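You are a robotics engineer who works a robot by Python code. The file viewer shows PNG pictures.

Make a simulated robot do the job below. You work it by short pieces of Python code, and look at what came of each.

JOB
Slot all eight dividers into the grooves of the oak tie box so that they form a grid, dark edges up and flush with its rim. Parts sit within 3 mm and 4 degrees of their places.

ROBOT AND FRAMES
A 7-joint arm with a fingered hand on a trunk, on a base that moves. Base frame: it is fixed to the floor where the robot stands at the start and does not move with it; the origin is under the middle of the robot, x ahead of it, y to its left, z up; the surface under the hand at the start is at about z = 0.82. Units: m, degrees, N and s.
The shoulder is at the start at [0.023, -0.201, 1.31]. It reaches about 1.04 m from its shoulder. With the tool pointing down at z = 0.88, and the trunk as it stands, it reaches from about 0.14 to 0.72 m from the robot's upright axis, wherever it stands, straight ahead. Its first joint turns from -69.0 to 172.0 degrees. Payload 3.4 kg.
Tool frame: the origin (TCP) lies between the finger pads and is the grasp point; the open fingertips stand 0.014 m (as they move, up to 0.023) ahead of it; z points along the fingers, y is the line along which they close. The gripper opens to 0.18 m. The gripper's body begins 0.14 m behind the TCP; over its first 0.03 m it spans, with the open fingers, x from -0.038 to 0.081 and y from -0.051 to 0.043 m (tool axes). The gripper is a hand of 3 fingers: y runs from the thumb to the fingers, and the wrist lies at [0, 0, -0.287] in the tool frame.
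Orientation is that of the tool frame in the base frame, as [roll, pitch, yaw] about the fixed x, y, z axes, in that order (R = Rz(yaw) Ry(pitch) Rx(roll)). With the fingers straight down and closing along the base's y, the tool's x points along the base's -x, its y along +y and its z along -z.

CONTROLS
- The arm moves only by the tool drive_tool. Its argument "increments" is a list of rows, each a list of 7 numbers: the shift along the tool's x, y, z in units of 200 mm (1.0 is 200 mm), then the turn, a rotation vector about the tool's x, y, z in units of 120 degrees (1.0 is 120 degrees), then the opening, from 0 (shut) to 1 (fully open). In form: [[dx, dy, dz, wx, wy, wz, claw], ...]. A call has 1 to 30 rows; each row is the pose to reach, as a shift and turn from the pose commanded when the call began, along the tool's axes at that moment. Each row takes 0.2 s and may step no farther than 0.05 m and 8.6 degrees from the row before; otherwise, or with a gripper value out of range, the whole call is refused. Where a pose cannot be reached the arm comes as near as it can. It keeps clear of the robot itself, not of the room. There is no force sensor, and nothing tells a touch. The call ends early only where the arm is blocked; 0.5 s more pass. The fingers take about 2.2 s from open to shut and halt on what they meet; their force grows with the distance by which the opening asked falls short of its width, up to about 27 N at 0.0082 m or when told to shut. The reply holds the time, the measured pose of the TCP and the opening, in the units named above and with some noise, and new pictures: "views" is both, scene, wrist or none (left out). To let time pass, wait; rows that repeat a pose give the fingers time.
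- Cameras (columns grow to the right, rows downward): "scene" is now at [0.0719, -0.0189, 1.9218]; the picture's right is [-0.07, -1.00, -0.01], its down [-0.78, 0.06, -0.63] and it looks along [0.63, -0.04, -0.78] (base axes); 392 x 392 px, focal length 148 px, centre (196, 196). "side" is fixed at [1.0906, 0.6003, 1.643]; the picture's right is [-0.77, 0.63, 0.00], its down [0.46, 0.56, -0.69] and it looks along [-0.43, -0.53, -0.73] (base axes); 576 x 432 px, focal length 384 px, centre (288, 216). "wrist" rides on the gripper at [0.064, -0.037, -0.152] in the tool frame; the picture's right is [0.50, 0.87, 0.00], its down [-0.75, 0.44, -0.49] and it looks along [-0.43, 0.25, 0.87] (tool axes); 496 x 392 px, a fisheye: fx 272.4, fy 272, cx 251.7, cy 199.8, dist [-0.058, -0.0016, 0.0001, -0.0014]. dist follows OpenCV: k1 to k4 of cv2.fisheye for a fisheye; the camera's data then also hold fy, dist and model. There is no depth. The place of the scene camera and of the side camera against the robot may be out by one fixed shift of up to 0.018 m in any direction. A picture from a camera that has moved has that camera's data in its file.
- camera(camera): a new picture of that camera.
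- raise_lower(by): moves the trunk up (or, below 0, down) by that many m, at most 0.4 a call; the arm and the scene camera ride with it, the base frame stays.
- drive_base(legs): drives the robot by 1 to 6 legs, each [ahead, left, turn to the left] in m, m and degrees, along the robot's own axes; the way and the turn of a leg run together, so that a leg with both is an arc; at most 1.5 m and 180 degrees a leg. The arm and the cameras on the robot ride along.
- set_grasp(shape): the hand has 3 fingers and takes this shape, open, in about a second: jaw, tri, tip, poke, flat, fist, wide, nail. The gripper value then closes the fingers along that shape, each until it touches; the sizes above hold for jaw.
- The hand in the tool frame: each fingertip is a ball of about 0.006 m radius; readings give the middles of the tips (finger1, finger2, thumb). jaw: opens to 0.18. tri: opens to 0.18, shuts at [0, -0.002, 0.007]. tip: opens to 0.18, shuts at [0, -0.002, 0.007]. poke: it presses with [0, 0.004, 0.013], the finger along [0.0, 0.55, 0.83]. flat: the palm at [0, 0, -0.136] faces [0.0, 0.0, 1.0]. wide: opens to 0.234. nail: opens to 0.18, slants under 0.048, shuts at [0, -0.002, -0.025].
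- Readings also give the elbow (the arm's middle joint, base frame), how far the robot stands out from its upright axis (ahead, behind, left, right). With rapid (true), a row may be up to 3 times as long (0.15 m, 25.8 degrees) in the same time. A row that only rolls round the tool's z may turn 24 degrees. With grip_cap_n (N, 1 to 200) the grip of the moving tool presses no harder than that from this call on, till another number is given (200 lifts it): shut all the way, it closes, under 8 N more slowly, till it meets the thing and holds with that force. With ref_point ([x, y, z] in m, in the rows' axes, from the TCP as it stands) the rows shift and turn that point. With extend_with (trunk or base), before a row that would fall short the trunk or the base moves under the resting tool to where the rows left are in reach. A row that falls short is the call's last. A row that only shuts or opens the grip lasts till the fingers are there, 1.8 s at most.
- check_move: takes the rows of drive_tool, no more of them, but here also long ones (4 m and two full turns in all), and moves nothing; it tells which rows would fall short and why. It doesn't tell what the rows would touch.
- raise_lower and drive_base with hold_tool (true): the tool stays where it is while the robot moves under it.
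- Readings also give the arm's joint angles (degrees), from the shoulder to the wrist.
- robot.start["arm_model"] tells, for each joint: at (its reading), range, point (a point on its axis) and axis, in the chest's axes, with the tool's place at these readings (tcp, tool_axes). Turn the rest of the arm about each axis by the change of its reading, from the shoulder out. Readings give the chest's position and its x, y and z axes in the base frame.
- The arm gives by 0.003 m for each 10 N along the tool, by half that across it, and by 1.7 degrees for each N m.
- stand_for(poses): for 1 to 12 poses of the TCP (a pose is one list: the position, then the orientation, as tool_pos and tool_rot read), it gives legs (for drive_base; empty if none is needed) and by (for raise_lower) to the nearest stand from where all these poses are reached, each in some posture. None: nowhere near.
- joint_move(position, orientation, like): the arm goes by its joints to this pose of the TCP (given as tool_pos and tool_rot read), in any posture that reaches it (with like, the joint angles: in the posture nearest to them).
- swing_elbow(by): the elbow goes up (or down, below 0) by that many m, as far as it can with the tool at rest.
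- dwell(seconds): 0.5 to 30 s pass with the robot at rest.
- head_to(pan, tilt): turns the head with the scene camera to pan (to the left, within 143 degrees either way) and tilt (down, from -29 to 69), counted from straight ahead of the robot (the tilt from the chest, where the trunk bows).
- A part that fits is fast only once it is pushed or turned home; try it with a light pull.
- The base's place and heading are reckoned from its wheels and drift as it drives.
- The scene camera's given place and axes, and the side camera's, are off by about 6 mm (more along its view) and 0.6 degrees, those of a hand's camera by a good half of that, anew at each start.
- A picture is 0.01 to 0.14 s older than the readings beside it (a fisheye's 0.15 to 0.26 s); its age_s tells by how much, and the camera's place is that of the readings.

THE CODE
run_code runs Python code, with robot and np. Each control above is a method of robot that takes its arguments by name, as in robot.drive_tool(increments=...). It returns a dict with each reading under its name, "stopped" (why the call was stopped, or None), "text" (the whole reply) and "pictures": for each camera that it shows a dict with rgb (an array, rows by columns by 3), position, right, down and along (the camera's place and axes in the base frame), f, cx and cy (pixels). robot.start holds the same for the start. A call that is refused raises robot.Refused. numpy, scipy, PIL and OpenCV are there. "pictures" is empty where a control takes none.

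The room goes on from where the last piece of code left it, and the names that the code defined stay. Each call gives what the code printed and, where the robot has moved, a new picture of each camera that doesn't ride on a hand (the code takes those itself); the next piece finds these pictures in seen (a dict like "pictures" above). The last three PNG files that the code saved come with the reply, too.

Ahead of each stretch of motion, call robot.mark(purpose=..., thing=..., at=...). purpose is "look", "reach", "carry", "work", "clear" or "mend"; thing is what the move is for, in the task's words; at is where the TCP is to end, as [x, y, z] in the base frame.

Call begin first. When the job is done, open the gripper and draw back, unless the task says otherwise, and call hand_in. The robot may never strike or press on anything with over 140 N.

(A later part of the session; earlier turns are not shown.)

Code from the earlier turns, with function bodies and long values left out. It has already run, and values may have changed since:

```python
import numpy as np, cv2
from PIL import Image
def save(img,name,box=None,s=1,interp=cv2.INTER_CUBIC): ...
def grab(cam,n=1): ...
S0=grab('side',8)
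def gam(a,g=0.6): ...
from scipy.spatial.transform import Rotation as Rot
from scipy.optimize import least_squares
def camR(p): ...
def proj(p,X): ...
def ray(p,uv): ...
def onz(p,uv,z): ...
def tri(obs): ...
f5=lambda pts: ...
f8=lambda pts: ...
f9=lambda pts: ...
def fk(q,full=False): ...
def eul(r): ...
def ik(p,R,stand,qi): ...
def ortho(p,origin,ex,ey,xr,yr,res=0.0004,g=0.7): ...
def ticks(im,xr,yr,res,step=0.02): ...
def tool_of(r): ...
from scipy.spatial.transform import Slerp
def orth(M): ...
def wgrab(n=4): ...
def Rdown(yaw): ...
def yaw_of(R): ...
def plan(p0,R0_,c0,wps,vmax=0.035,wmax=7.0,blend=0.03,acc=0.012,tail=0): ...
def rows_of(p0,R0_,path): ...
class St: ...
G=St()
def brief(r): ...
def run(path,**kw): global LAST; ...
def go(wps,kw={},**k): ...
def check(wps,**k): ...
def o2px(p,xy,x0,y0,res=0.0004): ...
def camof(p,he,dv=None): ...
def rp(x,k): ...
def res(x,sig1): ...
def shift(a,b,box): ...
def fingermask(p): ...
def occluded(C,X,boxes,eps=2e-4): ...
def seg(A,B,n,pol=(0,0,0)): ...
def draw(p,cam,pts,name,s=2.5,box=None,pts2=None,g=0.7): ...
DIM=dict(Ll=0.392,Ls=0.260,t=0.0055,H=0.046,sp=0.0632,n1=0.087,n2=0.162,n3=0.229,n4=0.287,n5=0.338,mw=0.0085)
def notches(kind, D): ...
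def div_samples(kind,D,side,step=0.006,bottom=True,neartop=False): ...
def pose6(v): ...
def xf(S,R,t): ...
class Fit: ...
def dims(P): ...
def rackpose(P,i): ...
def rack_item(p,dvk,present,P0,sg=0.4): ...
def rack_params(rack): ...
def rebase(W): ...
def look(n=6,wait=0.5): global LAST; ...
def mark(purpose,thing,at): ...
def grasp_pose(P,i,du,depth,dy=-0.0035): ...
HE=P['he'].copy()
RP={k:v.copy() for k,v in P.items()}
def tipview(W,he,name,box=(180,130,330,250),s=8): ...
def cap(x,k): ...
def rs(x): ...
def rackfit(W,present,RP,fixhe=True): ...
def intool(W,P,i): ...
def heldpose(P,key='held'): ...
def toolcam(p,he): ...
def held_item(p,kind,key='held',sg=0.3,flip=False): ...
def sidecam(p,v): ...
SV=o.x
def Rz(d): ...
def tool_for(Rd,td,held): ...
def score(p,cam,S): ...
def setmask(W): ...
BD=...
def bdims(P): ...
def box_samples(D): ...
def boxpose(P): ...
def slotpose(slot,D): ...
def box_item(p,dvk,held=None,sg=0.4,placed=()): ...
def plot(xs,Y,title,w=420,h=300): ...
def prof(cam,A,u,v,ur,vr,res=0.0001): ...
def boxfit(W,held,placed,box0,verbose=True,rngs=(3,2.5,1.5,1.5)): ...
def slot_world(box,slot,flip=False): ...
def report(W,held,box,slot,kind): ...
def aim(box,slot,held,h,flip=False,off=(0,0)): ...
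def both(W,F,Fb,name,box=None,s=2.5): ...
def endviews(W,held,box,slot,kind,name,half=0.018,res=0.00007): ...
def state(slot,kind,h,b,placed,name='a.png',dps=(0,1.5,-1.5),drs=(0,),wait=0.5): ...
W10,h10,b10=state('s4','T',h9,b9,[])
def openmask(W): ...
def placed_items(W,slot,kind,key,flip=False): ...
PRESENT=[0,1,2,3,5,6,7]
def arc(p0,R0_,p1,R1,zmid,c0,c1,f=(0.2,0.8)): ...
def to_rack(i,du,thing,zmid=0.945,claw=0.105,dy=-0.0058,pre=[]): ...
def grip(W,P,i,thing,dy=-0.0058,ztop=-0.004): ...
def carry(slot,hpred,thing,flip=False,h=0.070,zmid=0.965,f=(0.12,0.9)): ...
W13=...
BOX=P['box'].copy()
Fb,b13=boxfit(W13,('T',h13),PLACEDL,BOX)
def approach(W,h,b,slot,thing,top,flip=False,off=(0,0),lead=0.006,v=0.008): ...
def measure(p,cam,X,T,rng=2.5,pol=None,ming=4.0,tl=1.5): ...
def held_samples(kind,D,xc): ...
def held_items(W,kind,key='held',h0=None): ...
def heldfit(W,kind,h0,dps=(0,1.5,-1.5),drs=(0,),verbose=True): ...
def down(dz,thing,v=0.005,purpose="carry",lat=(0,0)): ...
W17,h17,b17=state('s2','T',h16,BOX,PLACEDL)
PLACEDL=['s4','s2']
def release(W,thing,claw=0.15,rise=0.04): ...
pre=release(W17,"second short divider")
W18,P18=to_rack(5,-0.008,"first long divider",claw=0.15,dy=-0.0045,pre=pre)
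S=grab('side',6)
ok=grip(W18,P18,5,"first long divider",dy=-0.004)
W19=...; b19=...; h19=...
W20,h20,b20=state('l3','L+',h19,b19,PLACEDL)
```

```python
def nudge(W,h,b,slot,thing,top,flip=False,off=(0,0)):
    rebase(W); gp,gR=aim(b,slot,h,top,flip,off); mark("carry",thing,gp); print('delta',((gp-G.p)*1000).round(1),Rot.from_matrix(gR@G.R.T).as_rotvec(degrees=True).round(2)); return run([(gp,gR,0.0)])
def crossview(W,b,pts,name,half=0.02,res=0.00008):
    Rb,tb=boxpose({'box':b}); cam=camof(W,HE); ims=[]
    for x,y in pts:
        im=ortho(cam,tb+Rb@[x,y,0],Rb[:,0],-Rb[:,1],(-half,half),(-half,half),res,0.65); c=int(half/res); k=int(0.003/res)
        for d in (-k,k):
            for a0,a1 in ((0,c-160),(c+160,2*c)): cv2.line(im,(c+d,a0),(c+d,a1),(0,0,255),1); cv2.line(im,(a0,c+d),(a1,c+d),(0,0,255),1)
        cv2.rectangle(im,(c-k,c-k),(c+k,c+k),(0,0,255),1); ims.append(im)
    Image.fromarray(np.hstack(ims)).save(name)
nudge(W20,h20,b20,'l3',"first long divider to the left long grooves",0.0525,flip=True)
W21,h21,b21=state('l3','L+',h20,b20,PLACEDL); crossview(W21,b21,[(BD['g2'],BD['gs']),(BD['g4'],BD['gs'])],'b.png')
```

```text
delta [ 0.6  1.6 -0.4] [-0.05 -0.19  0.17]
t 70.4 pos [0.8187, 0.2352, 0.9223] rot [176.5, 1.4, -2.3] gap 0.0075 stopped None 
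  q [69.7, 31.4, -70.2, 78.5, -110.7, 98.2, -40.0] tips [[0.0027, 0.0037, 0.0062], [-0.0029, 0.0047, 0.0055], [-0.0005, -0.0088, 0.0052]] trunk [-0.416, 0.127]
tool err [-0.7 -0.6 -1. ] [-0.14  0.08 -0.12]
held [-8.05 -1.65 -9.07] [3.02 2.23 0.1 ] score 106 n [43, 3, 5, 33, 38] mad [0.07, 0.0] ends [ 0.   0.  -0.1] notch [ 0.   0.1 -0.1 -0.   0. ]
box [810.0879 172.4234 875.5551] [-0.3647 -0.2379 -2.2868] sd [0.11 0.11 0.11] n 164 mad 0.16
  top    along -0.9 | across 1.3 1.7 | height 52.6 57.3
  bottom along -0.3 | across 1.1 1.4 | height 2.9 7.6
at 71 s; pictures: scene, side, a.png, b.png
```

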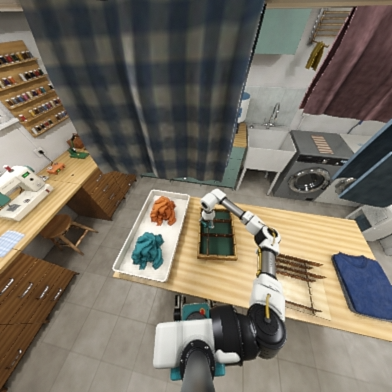

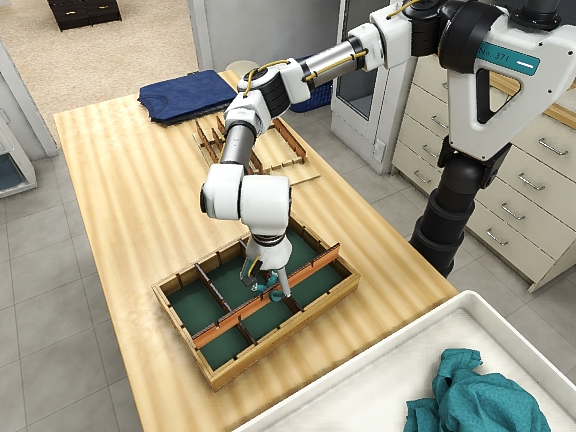

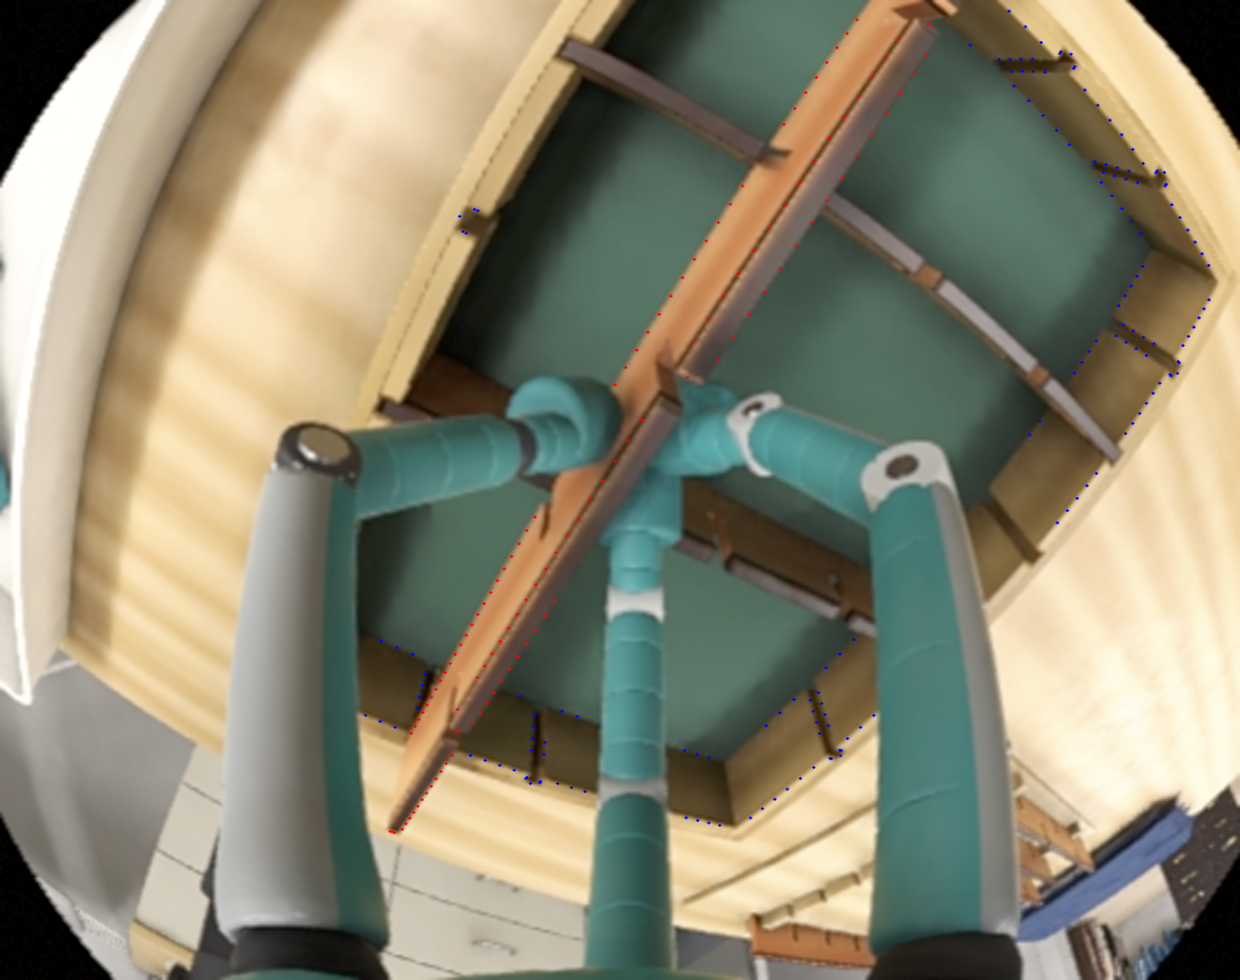

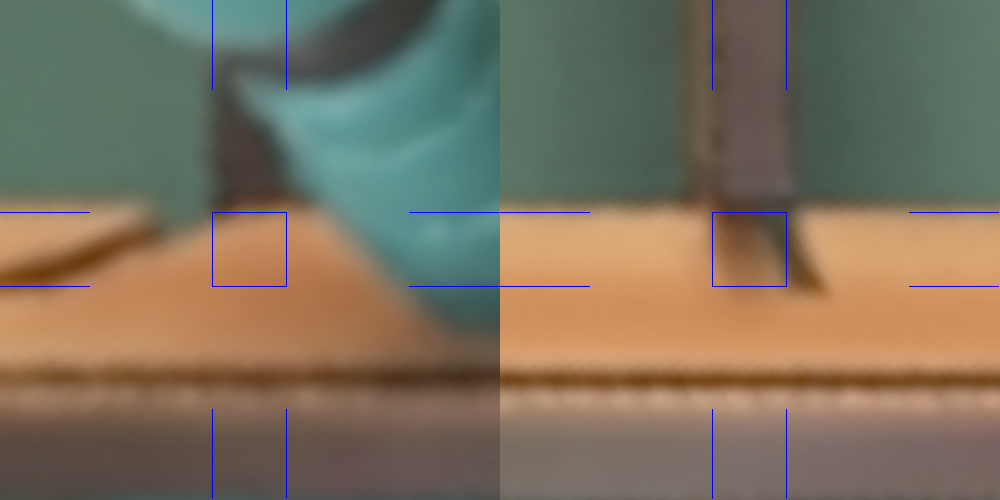

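```python
def sgrab(n=6):
    ps=[robot.camera(camera='side')['pictures']['side'] for i in range(n)]
    p=dict(ps[-1]); p['f32']=np.mean([q['rgb'].astype(np.float32) for q in ps],0); p['rgb']=np.clip(p['f32']+.5,0,255).astype(np.uint8); return p
# side camera in the box frame, from the empty box
def boxcam(p,v):
    q=dict(p); q['position']=v[:3]; q['right'],q['down'],q['along']=Rot.from_rotvec(v[3:]).as_matrix().T; return q
Rb,tb=boxpose({'box':BOX}); cs=sidecam(S0,SV)
v0=np.r_[Rb.T@(cs['position']-tb),Rot.from_matrix(Rb.T@camR(cs).T).as_rotvec()]
X=[[x,-BD['b']-.0035,0] for x in [BD['g%d'%i] for i in (5,4,3,2,1)]]+[[x,BD['b']+.0035,0] for x in [BD['g%d'%i] for i in (5,4,3,2,1)]]+[[BD['a']+.0035,y*BD['gs'],0] for y in (-1,0,1)]+[[-BD['a']-.0035,y*BD['gs'],0] for y in (-1,0,1)]
U=f5([(187,397),(281,346),(386,289),(500,226),(617,160),(475,818),(580,744),(692,666),(815,580),(942,490),(147,555),(212,657),(285,771),(820,160),(898,234),(983,311)])-.4
o=least_squares(lambda v:np.r_[(proj(boxcam(S0,v),X)-U).ravel()/.5,(v-v0)/.02],v0); v1=o.x; print(v0,v1,o.fun[:32].std())
def sbox_vf(P,cam,S):
    D=BD; X=S[:,:3]; C=cam['position']; a,b,w,H=D['a'],D['b'],D['wt'],D['Hb']
    ok=~occluded(C,X,[([-a-w,b,-H],[a+w,b+w,0]),([-a-w,-b-w,-H],[a+w,-b,0]),([a,-b,-H],[a+w,b,0]),([-a-w,-b,-H],[-a,b,0])])
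    return ok&np.isin(S[:,9],[10,11,13])
def sbox_s(P):
    S=box_samples(BD); return S
F=Fit({'c':(v1,[.01]*3+[.01]*3)},[(S0,lambda P:boxcam(S0,P['c']),sbox_s,sbox_vf,0.3)])
Xg=np.array(X); F.extra=lambda P:(proj(boxcam(S0,P['c']),Xg)-U).ravel()/0.6
P=F.solve(rngs=(1.5,1.0)); SC=P['c'].copy(); print(SC,F.sd['c'])
for tag in (10,11,13): m=F.M[0][2]&(sbox_s(P)[:,9]==tag); print(tag,F.res[0][m].round(1))
F.show(S0,'a.png',5,(140,195,375,400))
S21=sgrab()
def div_in_box(W,h,b):
    Rb,tb=boxpose({'box':b}); Rh,th=heldpose({'held':h}); return Rb.T@W['tR']@Rh,Rb.T@(W['tp']+W['tR']@th-tb)
pts=[]
for h in (h20,h21):
    R,t=div_in_box(W21,h,b21); side=1 if (R.T@(SC[:3]-t))[1]>0 else -1; pts.append(xf(div_samples('L+',DIM,side,0.01),R,t)[:,:3])
draw(S21,boxcam(S21,SC),pts[0],'b.png',7,(180,230,355,360),proj(boxcam(S21,SC),pts[1]))
```

```text
[ 0.2657  0.4615  0.7665 -0.8817 -2.5732  1.0188] [ 0.258   0.4458  0.7569 -0.8731 -2.5667  1.0196] 0.380445686013916
n,mad px: [(227, 0.07)]
[ 0.2564  0.4461  0.7589 -0.8762 -2.5689  1.0178] [0.0013 0.0008 0.0011 0.0008 0.0017 0.0017]
10 [ 0.  -0.  -0.  -0.  -0.   0.  -0.  -0.  -0.1  0.   0.  -0.  -0.1 -0.1 -0.  -0.   0.   0.   0.  -0.   0.   0.1  0.   0.  -0.1 -0.1  0.   0.  -0.  -0.  -0.
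  0.  -0.  -0.   0.   0.1 -0.1 -0.1 -0.1 -0.  -0.1 -0.  -0.1 -0.1 -0.1 -0.  -0.1 -0.1 -0.  -0.  -0.1 -0.1  0.  -0.1 -0.   0.   0.  -0.  -0.   0.1  0.  -0.
 -0.1  0.   0.  -0.   0.   0.   0.1  0.  -0.   0.  -0.1 -0.1 -0.   0.   0.   0.1 -0.1 -0.1 -0.1  0.   0.1  0.1 -0.1 -0.1 -0.1  0.   0.   0.  -0.1 -0.1  0.
  0.   0.   0.  -0.  -0.  -0.   0.   0.   0.  -0.   0.   0.  -0.  -0.  -0.  -0.   0.   0.1  0.  -0.   0.  -0.  -0.  -0.  -0.   0.   0. ]
11 [-0.1 -0.1 -0.1 -0.1 -0.1 -0.  -0.1 -0.  -0.1 -0.  -0.1 -0.1 -0.1 -0.  -0.  -0.1  0.  -0.1 -0.   0.   0.1  0.1  0.   0.1  0.   0.   0.1  0.  -0.   0.1 -0.1
  0.   0.  -0.1 -0.1 -0.1 -0.1  0.  -0.   0.1 -0.   0.  -0.  -0.1 -0.   0.   0.   0.1 -0.2]
13 [ 0.3  0.2  0.1 -0.   0.6  0.5  0.3  0.1  0.1  0.3  0.2  0.1  0.1 -0.1 -0.3 -0.2  0.3  0.4  0.3  0.3 -0.1 -0.1 -0.2 -0.   0.1  0.   0.   0.1 -0.1 -0.2 -0.2
 -0.   0.   0.   0.   0.  -0.1 -0.1 -0.  -0.1  0.1  0.1  0.1  0.2 -0.2 -0.3 -0.1  0.   0.1 -0.2 -0.3 -1.   0.1 -0.   0.4  0.2  0.3  0.6]
at 71 s; pictures: a.png, b.png
```

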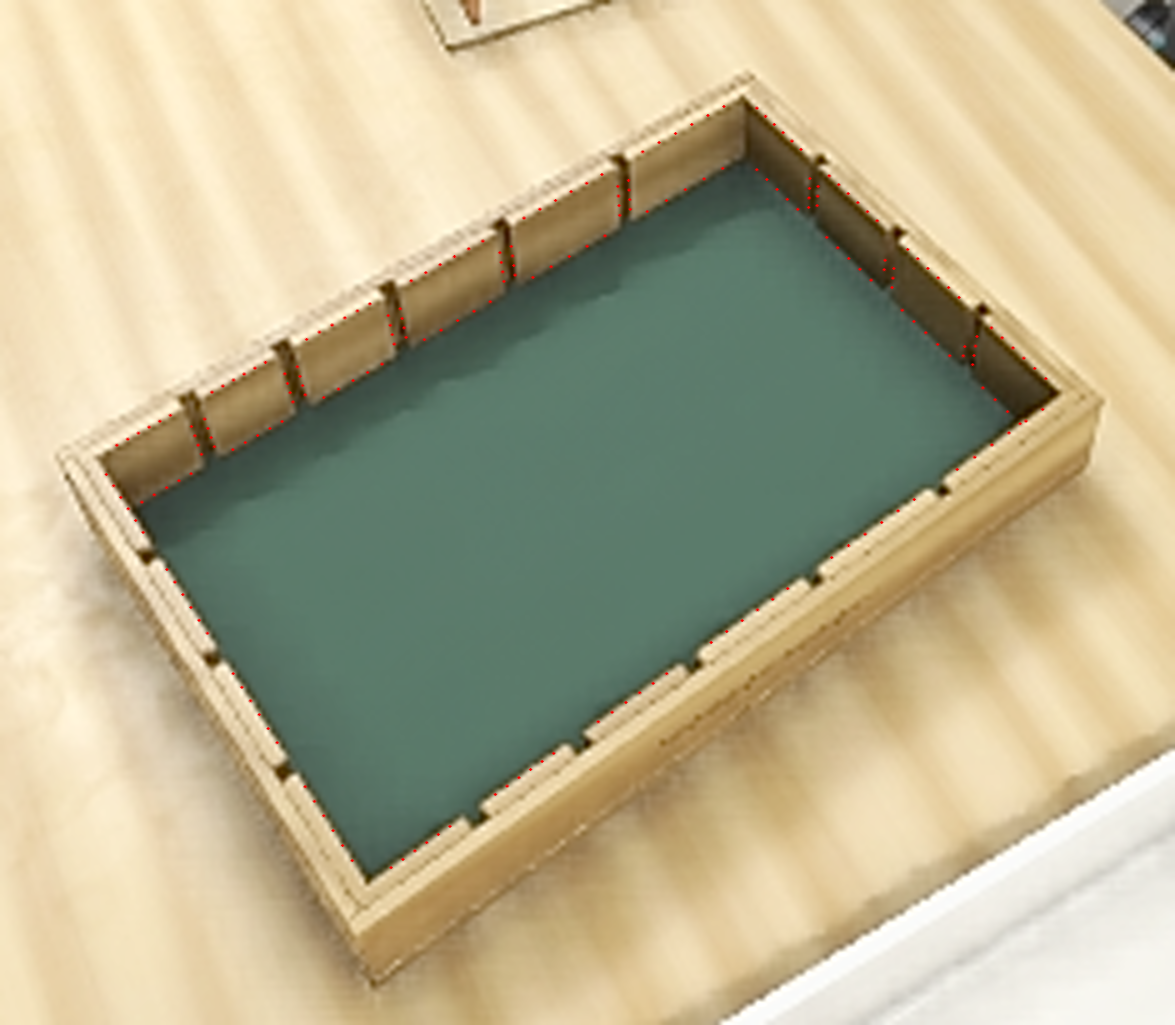

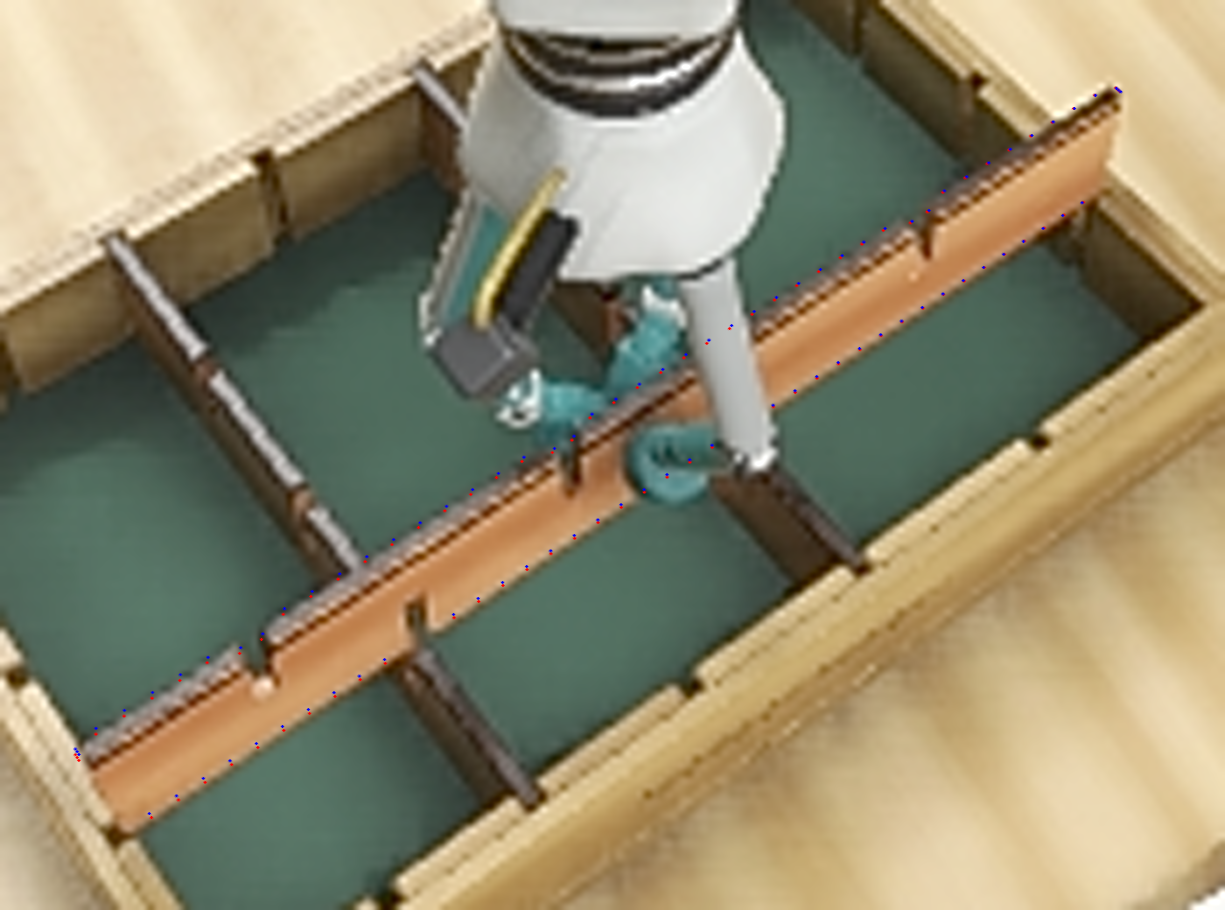

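```python
def side_item(S_,W,b,kind,h0,sg=0.3):
    cam=boxcam(S_,SC); R,t=div_in_box(W,h0,b); side=1 if (R.T@(SC[:3]-t))[1]>0 else -1
    def sf(P):
        S=div_samples(kind,DIM,side,0.008); S=S[S[:,9]<2]; L=notches(kind,DIM)[0]; e=[]
        for s in (-1,1):
            near=(R.T@(SC[:3]-t))[0]*s>L/2; y=(-side if near else side)*DIM['t']/2
            a=seg([s*L/2,y,-0.005],[s*L/2,y,-0.023],3); e.append(np.c_[a,np.full(3,6)])
        return xf(np.vstack([S]+e),*div_in_box(W,P['held'],b))
    def vf(P,c,S):
        Rb,tb=boxpose({'box':b}); toT=lambda X:(X@Rb.T+tb-W['tp'])@W['tR']
        ok=~occluded(toT(SC[None,:3])[0],toT(S[:,:3]),[([-.055,-.06,-.33],[.055,.06,-.13]),([.03,-.06,-.2],[.095,0,-.13]),([-.015,-.08,-.14],[.015,0,-.02]),([-.07,0.005,-.14],[.07,.045,-.02]),([-.033,-.04,-.03],[.033,.028,.026])])
        ok&=np.abs(toT(S[:,:3])[:,0])>0.035
        a,bb,w,H=BD['a'],BD['b'],BD['wt'],BD['Hb']
        ok&=~occluded(SC[:3],S[:,:3],[([-a-w,bb-.002,-H],[a+w,bb+w,.002]),([a-.002,-bb,-H],[a+w,bb,.002])]+[((lambda ts,e:(ts-e-[0,0,H+.002],ts+e+[0,0,.002]))(slotpose(s,BD)[1],np.array([.0055,bb+.009,0]) if s[0]=='s' else np.array([a+.009,.0055,0]))) for s in PLACEDL])
        return ok
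    return (S_,lambda P:cam,sf,vf,sg)
def joint(W,S_,kind,h0,b,dps=(0,0.8,-0.8),verbose=True):
    best=None
    for dp in dps:
        h=np.array(h0,float); Rr=Rot.from_euler('xyz',[0,dp,0],degrees=True); c=np.array([0,-0.003,0.007])
        h[:3]=c+Rr.apply(h[:3]-c); h[3:]=(Rr*Rot.from_euler('xyz',h[3:])).as_euler('xyz')
        F=Fit({'he':(HE,1e-6),'held':(h,[.003,.003,.003,.1,.05,.05])},held_items(W,kind,'held',h0)+[side_item(S_,W,b,kind,h)]); P=F.solve(rngs=(2.2,1.5,1.5),verbose=False,fs=1.2)
        s=sum((np.exp(-(r[m[2]]/0.4)**2)).sum()*w for r,m,w in zip(F.res,F.M,(1,3,3,1,0.3,1.5)))
        if best is None or s>best[0]: best=(s,F,P)
    s,F,P=best
    if verbose: print('joint',(P['held'][:3]*1000).round(2),np.degrees(P['held'][3:]).round(2),'score %.0f'%s,'n',[int(m[2].sum()) for m in F.M],'mad',[round(float(1.48*np.median(np.abs(F.res[q][F.M[q][2]]))),2) if F.M[q][2].any() else 0 for q in (0,3,5)],'ends',F.res[1][F.M[1][2]].round(1),'notch',F.res[2][F.M[2][2]].round(1))
    return F,P['held'].copy()
F,h21=joint(W21,S21,'L+',h20,b21); report(W21,h21,b21,'l3','L+'); print(F.res[5][F.M[5][2]].round(1))
F.show(S21,'b.png',7,(180,230,355,360))
```

```text
joint [-8.02 -0.73 -5.03] [3.35 1.13 0.32] score 176 n [44, 3, 3, 33, 38, 64] mad [0.11, 0.16, 0.15] ends [-0.1 -0.1 -0.2] notch [ 1.5  0.1 -0.1]
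  top    along -0.9 | across 1.1 -0.5 | height 52.4 49.6
  bottom along -1.3 | across 1.1 -0.4 | height 2.6 -0.1
[-0.1 -0.1 -0.1 -0.3 -0.2 -0.1 -0.1 -0.  -0.1 -0.1 -0.4 -0.1 -0.2 -0.2 -0.1 -0.1 -0.2 -0.1 -0.  -0.2 -0.1 -0.2 -0.2 -0.2  0.1  0.1  0.1  0.1  0.1  0.1  0.1
  0.1  0.1  0.1  0.1  0.1  0.1 -0.  -0.  -0.   0.   0.   0.  -0.  -0.  -0.  -0.  -0.  -0.  -0.  -0.  -0.1 -0.1 -0.1 -0.1 -0.1 -0.  -0.   0.7  0.7  0.6 -0.4
 -0.3 -0.4]
at 71 s; pictures: b.png
```

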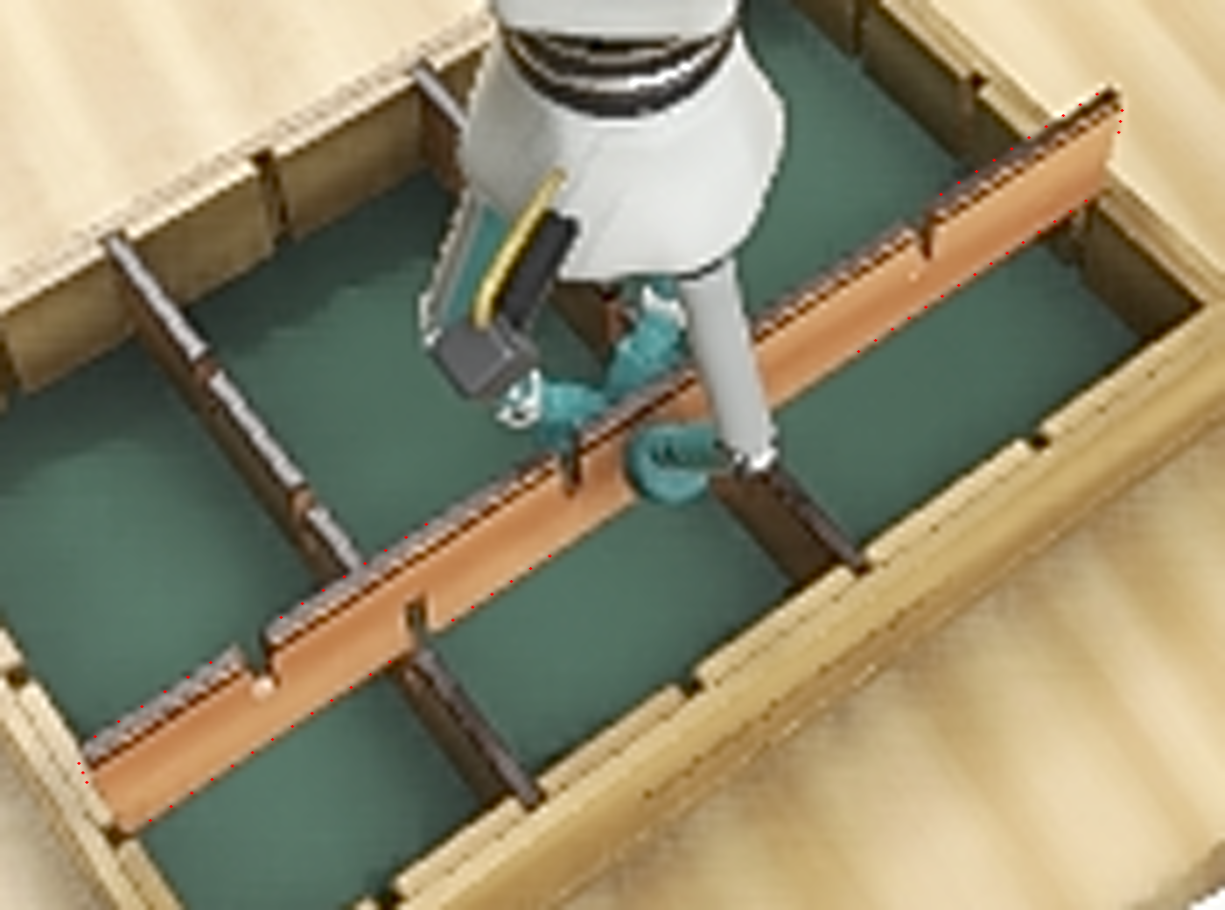

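```python
DIM['Ll']=0.392
for i in range(1,6): DIM['n%d'%i]=DIM['Ll']/2+BD['g%d'%i]
F,h21=joint(W21,S21,'L+',h20,b21); Rl,tl=report(W21,h21,b21,'l3','L+')
def enter(W,h,b,slot,kind,thing,depth=0.009,gain=1.0,bias=(0,0,0)):
    """small planar correction about the lower edge, eased into a slow descent"""
    Rs,ts=slot_world(b,slot); Rh,th=heldpose({'held':h}); Rw=W['tR']@Rh; tw=W['tp']+W['tR']@th
    c=tw+Rw@[0,0,-DIM['H']]; cl=Rs.T@(c-ts); x=Rs.T@Rw[:,0]; yaw=np.arctan(x[1]/x[0])
    d=-gain*(Rs[:,0]*(cl[0]-bias[0])+Rs[:,1]*(cl[1]-bias[1])); d[2]=0; dR=Rz(-gain*(np.degrees(yaw)-bias[2]))
    d=d+(dR-np.eye(3))@(W['tp']-c); dz=cl[2]+depth; print('corr',(d*1000).round(1),round(-np.degrees(yaw),2),'down',round(dz*1000,1))
    p0,R0_=G.p.copy(),G.R.copy(); p1=p0+d; R1=dR@R0_; Rm=Slerp([0,1],Rot.from_matrix([R0_,R1]))(0.5).as_matrix()
    mark("carry",thing,p1-[0,0,dz])
    path=[(p0+d/2-[0,0,.0002],Rm,0.0),(p1-[0,0,.0006],R1,0.0)]+plan(p1-[0,0,.0006],R1,0.0,[(p1-[0,0,dz],R1,0.0)],vmax=0.003,acc=0.002)
    return run(path)
def state(slot,kind,h,b,placed,name='a.png',dps=(0,),drs=(0,),wait=0.5):
    W=look(wait=wait); setmask(W); S_=sgrab(); W['S']=S_; print('tool err',((W['tp']-G.p)*1000).round(1),Rot.from_matrix(W['tR']@G.R.T).as_rotvec(degrees=True).round(2))
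    F,h1=heldfit(W,kind,h,dps,drs); Fb,b=boxfit(W,(kind,h1),placed,b); F,h=joint(W,S_,kind,h1,b); report(W,h,b,slot,kind)
    cam=camof(W,HE); X=np.vstack([it[2](F.P)[m[2],:3] for it,m in zip(F.items[:5],F.M[:5])])@W['tR'].T+W['tp']
    draw(W,cam,X,name,2.5,None,proj(cam,Fb.items[0][2](Fb.P)[Fb.M[0][2],:3])); F.show(S_,'s.png',5,(140,195,375,400)); return W,h,b
enter(W21,h21,b21,'l3','L+',"first long divider into the left long grooves")
W22,h22,b22=state('l3','L+',h21,b21,PLACEDL)
```

```text
joint [-8.03 -0.76 -5.15] [3.34 1.08 0.33] score 178 n [44, 3, 4, 33, 38, 64] mad [0.12, 0.18, 0.16] ends [-0.1 -0.1 -0.2] notch [ 1.5  0.2 -0.  -1.5]
  top    along -0.9 | across 1.2 -0.5 | height 52.6 49.6
  bottom along -1.3 | across 1.2 -0.4 | height 2.9 -0.2
corr [ 1.3 -0.4  0. ] 0.24 down 10.4
t 72.4 pos [0.8203, 0.2361, 0.9132] rot [176.4, 1.4, -1.7] gap 0.0075 stopped None 
  q [69.2, 31.2, -70.5, 77.8, -111.0, 97.3, -40.8] tips [[0.0027, 0.0037, 0.0062], [-0.0029, 0.0047, 0.0055], [-0.0004, -0.0081, 0.0043]] trunk [-0.416, 0.127]
tool err [-1.4  0.1  0.8] [0.06 0.26 0.22]
held [-9.17 -1.14 -7.34] [3.41 3.36 0.41] score 104 n [44, 3, 4, 35, 36] mad [0.07, 0.01] ends [-0.  -0.  -0.1] notch [ 0.1 -0.1 -0.1  0.9]
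box [809.6942 172.6972 876.2538] [-0.2493 -0.1234 -2.2091] sd [0.12 0.12 0.11] n 161 mad 0.13
joint [-9.8  -0.57 -4.78] [3.62 2.79 0.53] score 179 n [44, 3, 2, 35, 35, 63] mad [0.1, 0.02, 0.15] ends [-0.1 -0.2 -0.2] notch [-0.3  0.2]
  top    along -1.8 | across -0.3 0.8 | height 37.4 45.6
  bottom along -0.7 | across 0.1 1.2 | height -12.4 -4.2
at 73 s; pictures: scene, side, a.png, s.png
```

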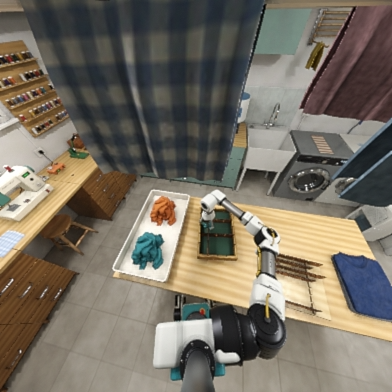

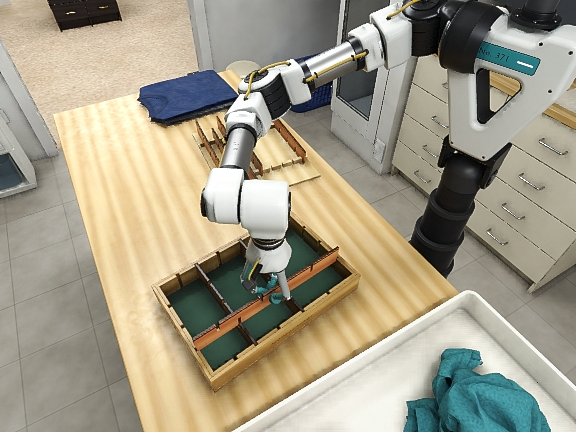

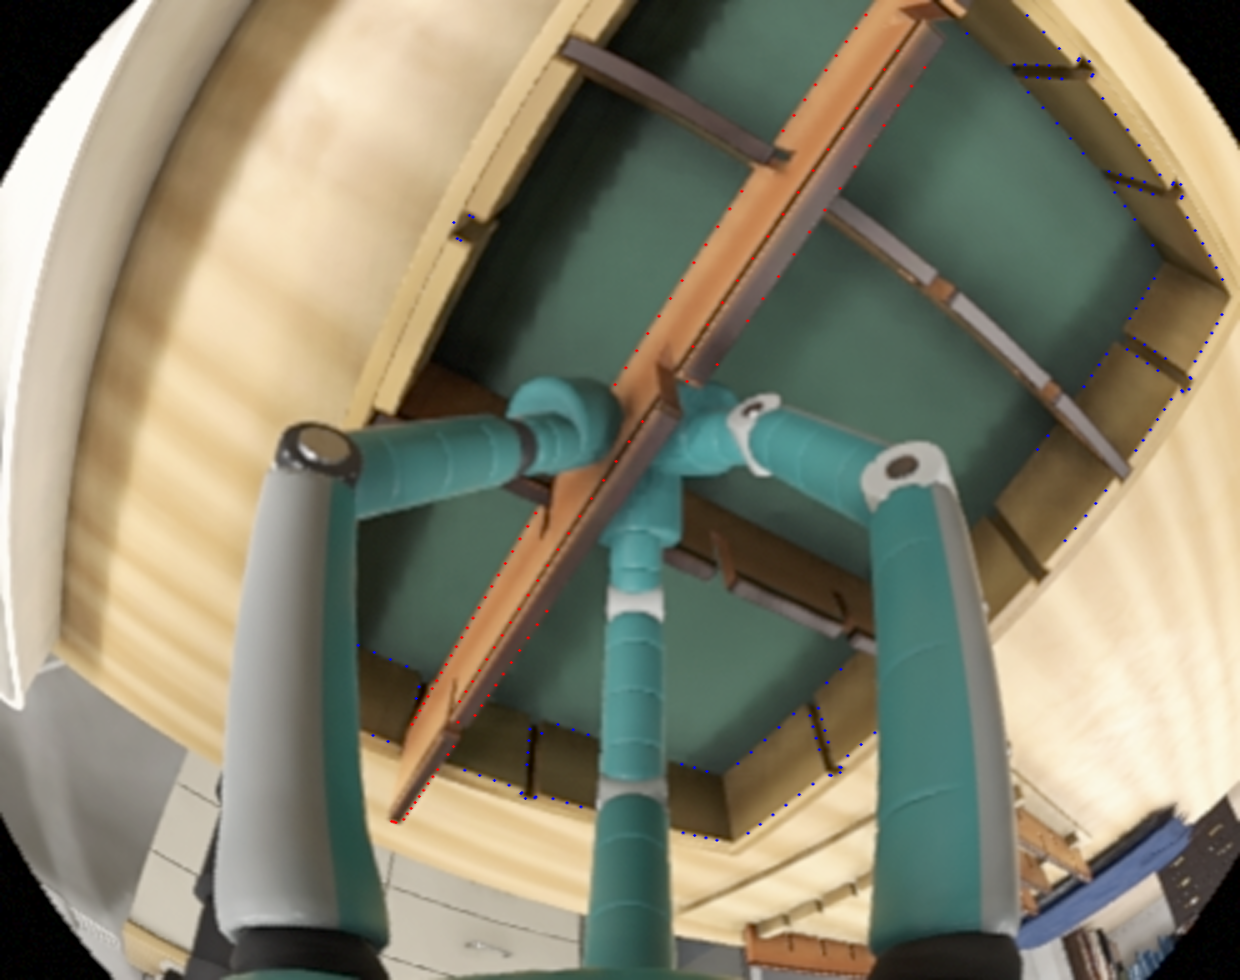

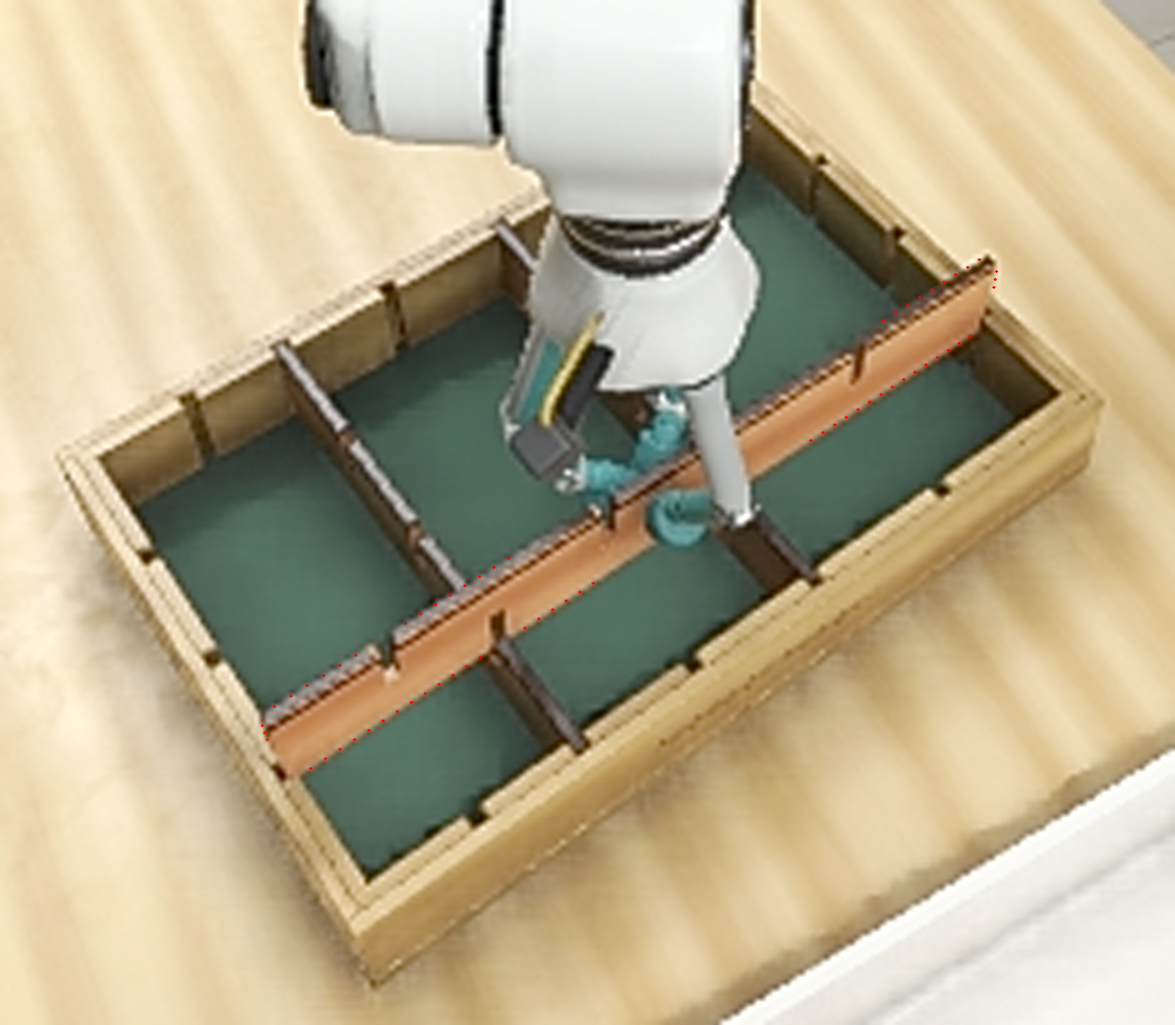

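```python
p0,R0_=G.p.copy(),G.R.copy(); d=np.array([0.0004,-0.0005,0]); R1=Rz(-0.35)@R0_
mark("carry","first long divider into the left long grooves",p0+d-[0,0,.012])
path=[(p0+d/2-[0,0,.0003],Rz(-0.18)@R0_,0.0),(p0+d-[0,0,.001],R1,0.0)]+plan(p0+d-[0,0,.001],R1,0.0,[(p0+d-[0,0,.012],R1,0.0)],vmax=0.003,acc=0.002)
run(path)
W23,h23,b23=state('l3','L+',h22,b22,PLACEDL,dps=(0,1.5,3,-1.5))
```

```text
t 74.5 pos [0.8187, 0.235, 0.9028] rot [176.5, 1.1, -2.2] gap 0.0073 stopped None 
  q [68.3, 31.3, -70.8, 77.6, -111.7, 96.1, -40.6] tips [[0.0027, 0.0037, 0.0062], [-0.0041, 0.0042, 0.0061], [-0.0004, -0.0081, 0.0043]] trunk [-0.416, 0.127]
tool err [-4.1  1.2  2.4] [ 0.04 -0.14  0.2 ]
held [-12.47  -1.15  -9.3 ] [3.94 6.87 0.13] score 101 n [42, 3, 4, 35, 37] mad [0.1, 0.01] ends [0.1 0.1 0.2] notch [ 0.1 -0.  -0.3 -0.1]
box [808.9353 173.3757 876.1657] [-0.282  -0.1762 -2.2234] sd [0.1  0.12 0.1 ] n 160 mad 0.15
joint [-9.67 -0.22 -5.86] [4.36 5.49 0.4 ] score 178 n [42, 3, 3, 35, 38, 64] mad [0.09, 0.16, 0.1] ends [-0.   0.   0.1] notch [ 0.1  0.  -0.6]
  top    along -3.2 | across -0.3 0.2 | height 17.7 46.6
  bottom along 0.5 | across 0.7 1.2 | height -31.9 -3.0
at 75 s; pictures: scene, side, a.png, s.png
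```

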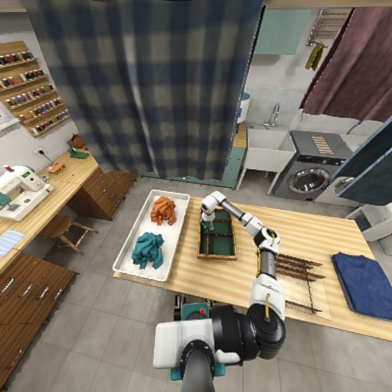

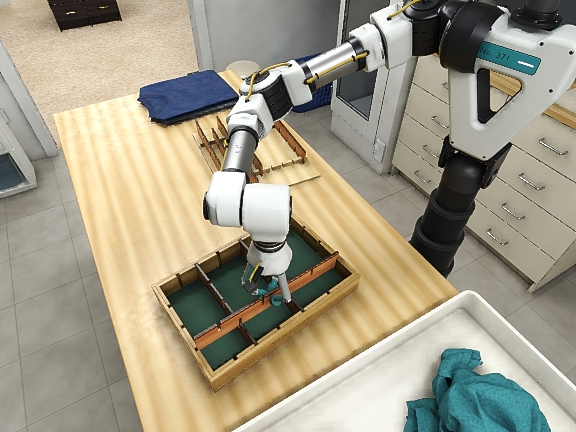

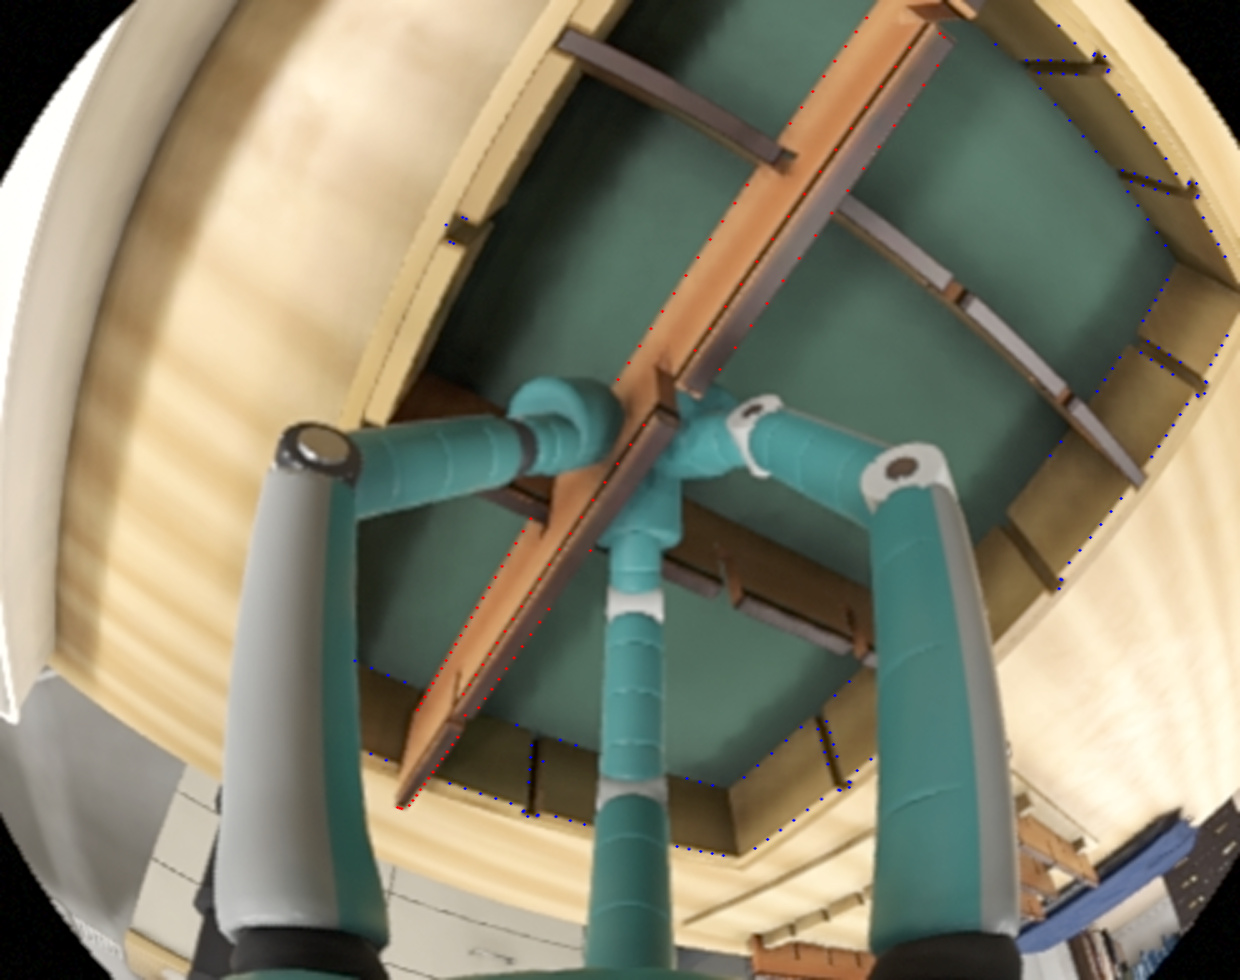

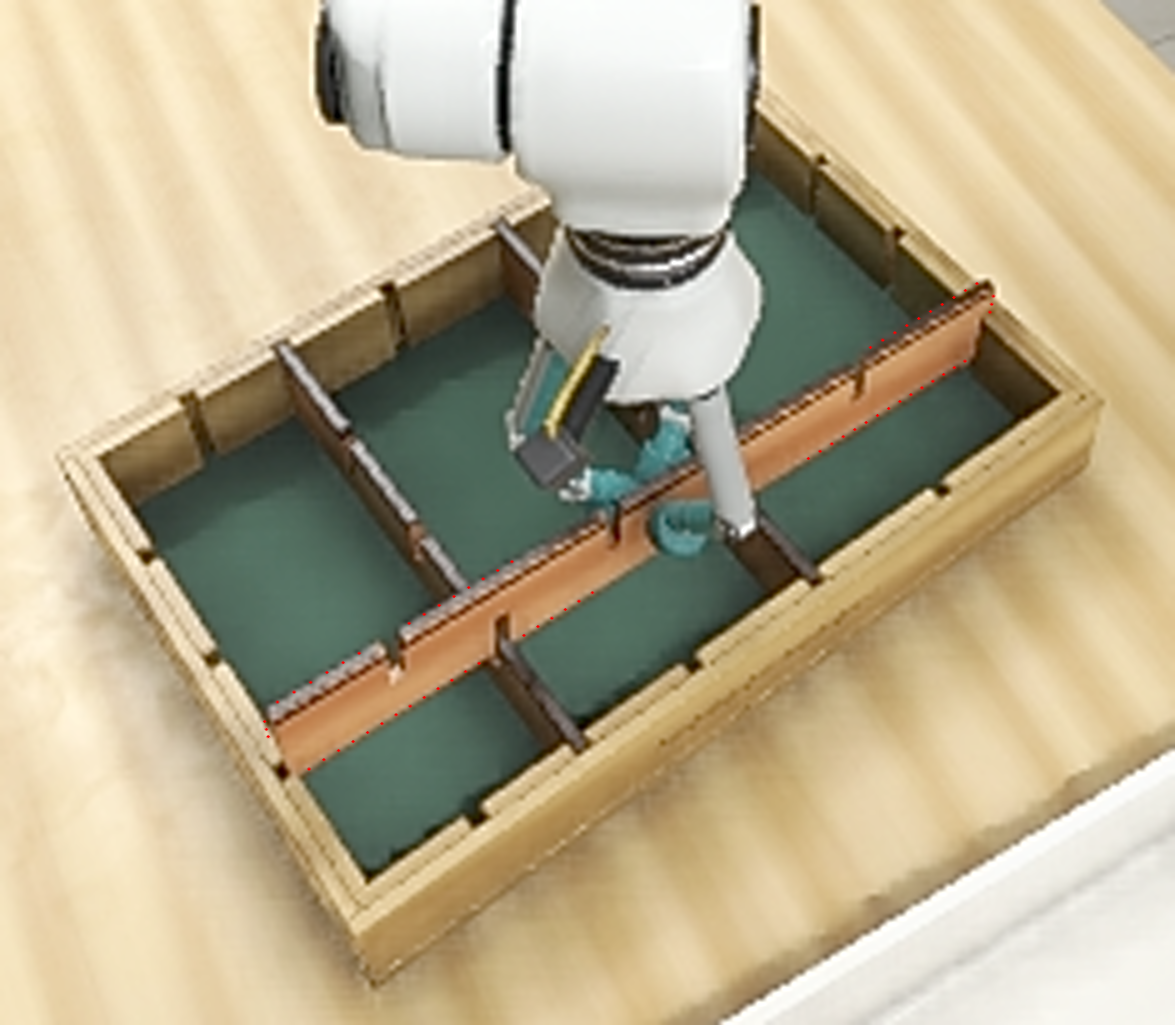

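```python
Rb,tb=boxpose({'box':b13}); ims=[]
for W,b in ((W13,b13),(W21,b21),(W23,b23)):
    Rb,tb=boxpose({'box':b}); cam=camof(W,HE)
    ims.append(ticks(ortho(cam,tb+Rb@[BD['a'],0,0],Rb[:,1],-Rb[:,2],(-0.015,0.015),(-0.012,0.04),0.0001,0.5),(-0.015,0.015),(-0.012,0.04),0.0001,0.005))
Rb,tb=boxpose({'box':b17}); cam=camof(W17,HE)
ims.append(ticks(ortho(cam,tb+Rb@[BD['g4']-.003,-BD['gs'],0],Rb[:,1],-Rb[:,2],(-0.015,0.015),(-0.012,0.04),0.0001,0.5),(-0.015,0.015),(-0.012,0.04),0.0001,0.005))
Image.fromarray(np.hstack(ims)).save('a.png')
ims=[]
for W,h,b in ((W21,h21,b21),(W22,h22,b22),(W23,h23,b23)):
    S_=W.get('S',S21); ims.append(cv2.resize(gam(S_['rgb'][330:362,185:213],0.8),None,fx=15,fy=15,interpolation=cv2.INTER_LANCZOS4))
Image.fromarray(np.hstack(ims)).save('b.png')
save(gam(W10['rgb'],0.6),'c.png',(95,40,160,90),16)
```

```text
at 75 s; pictures: a.png, b.png, c.png
```

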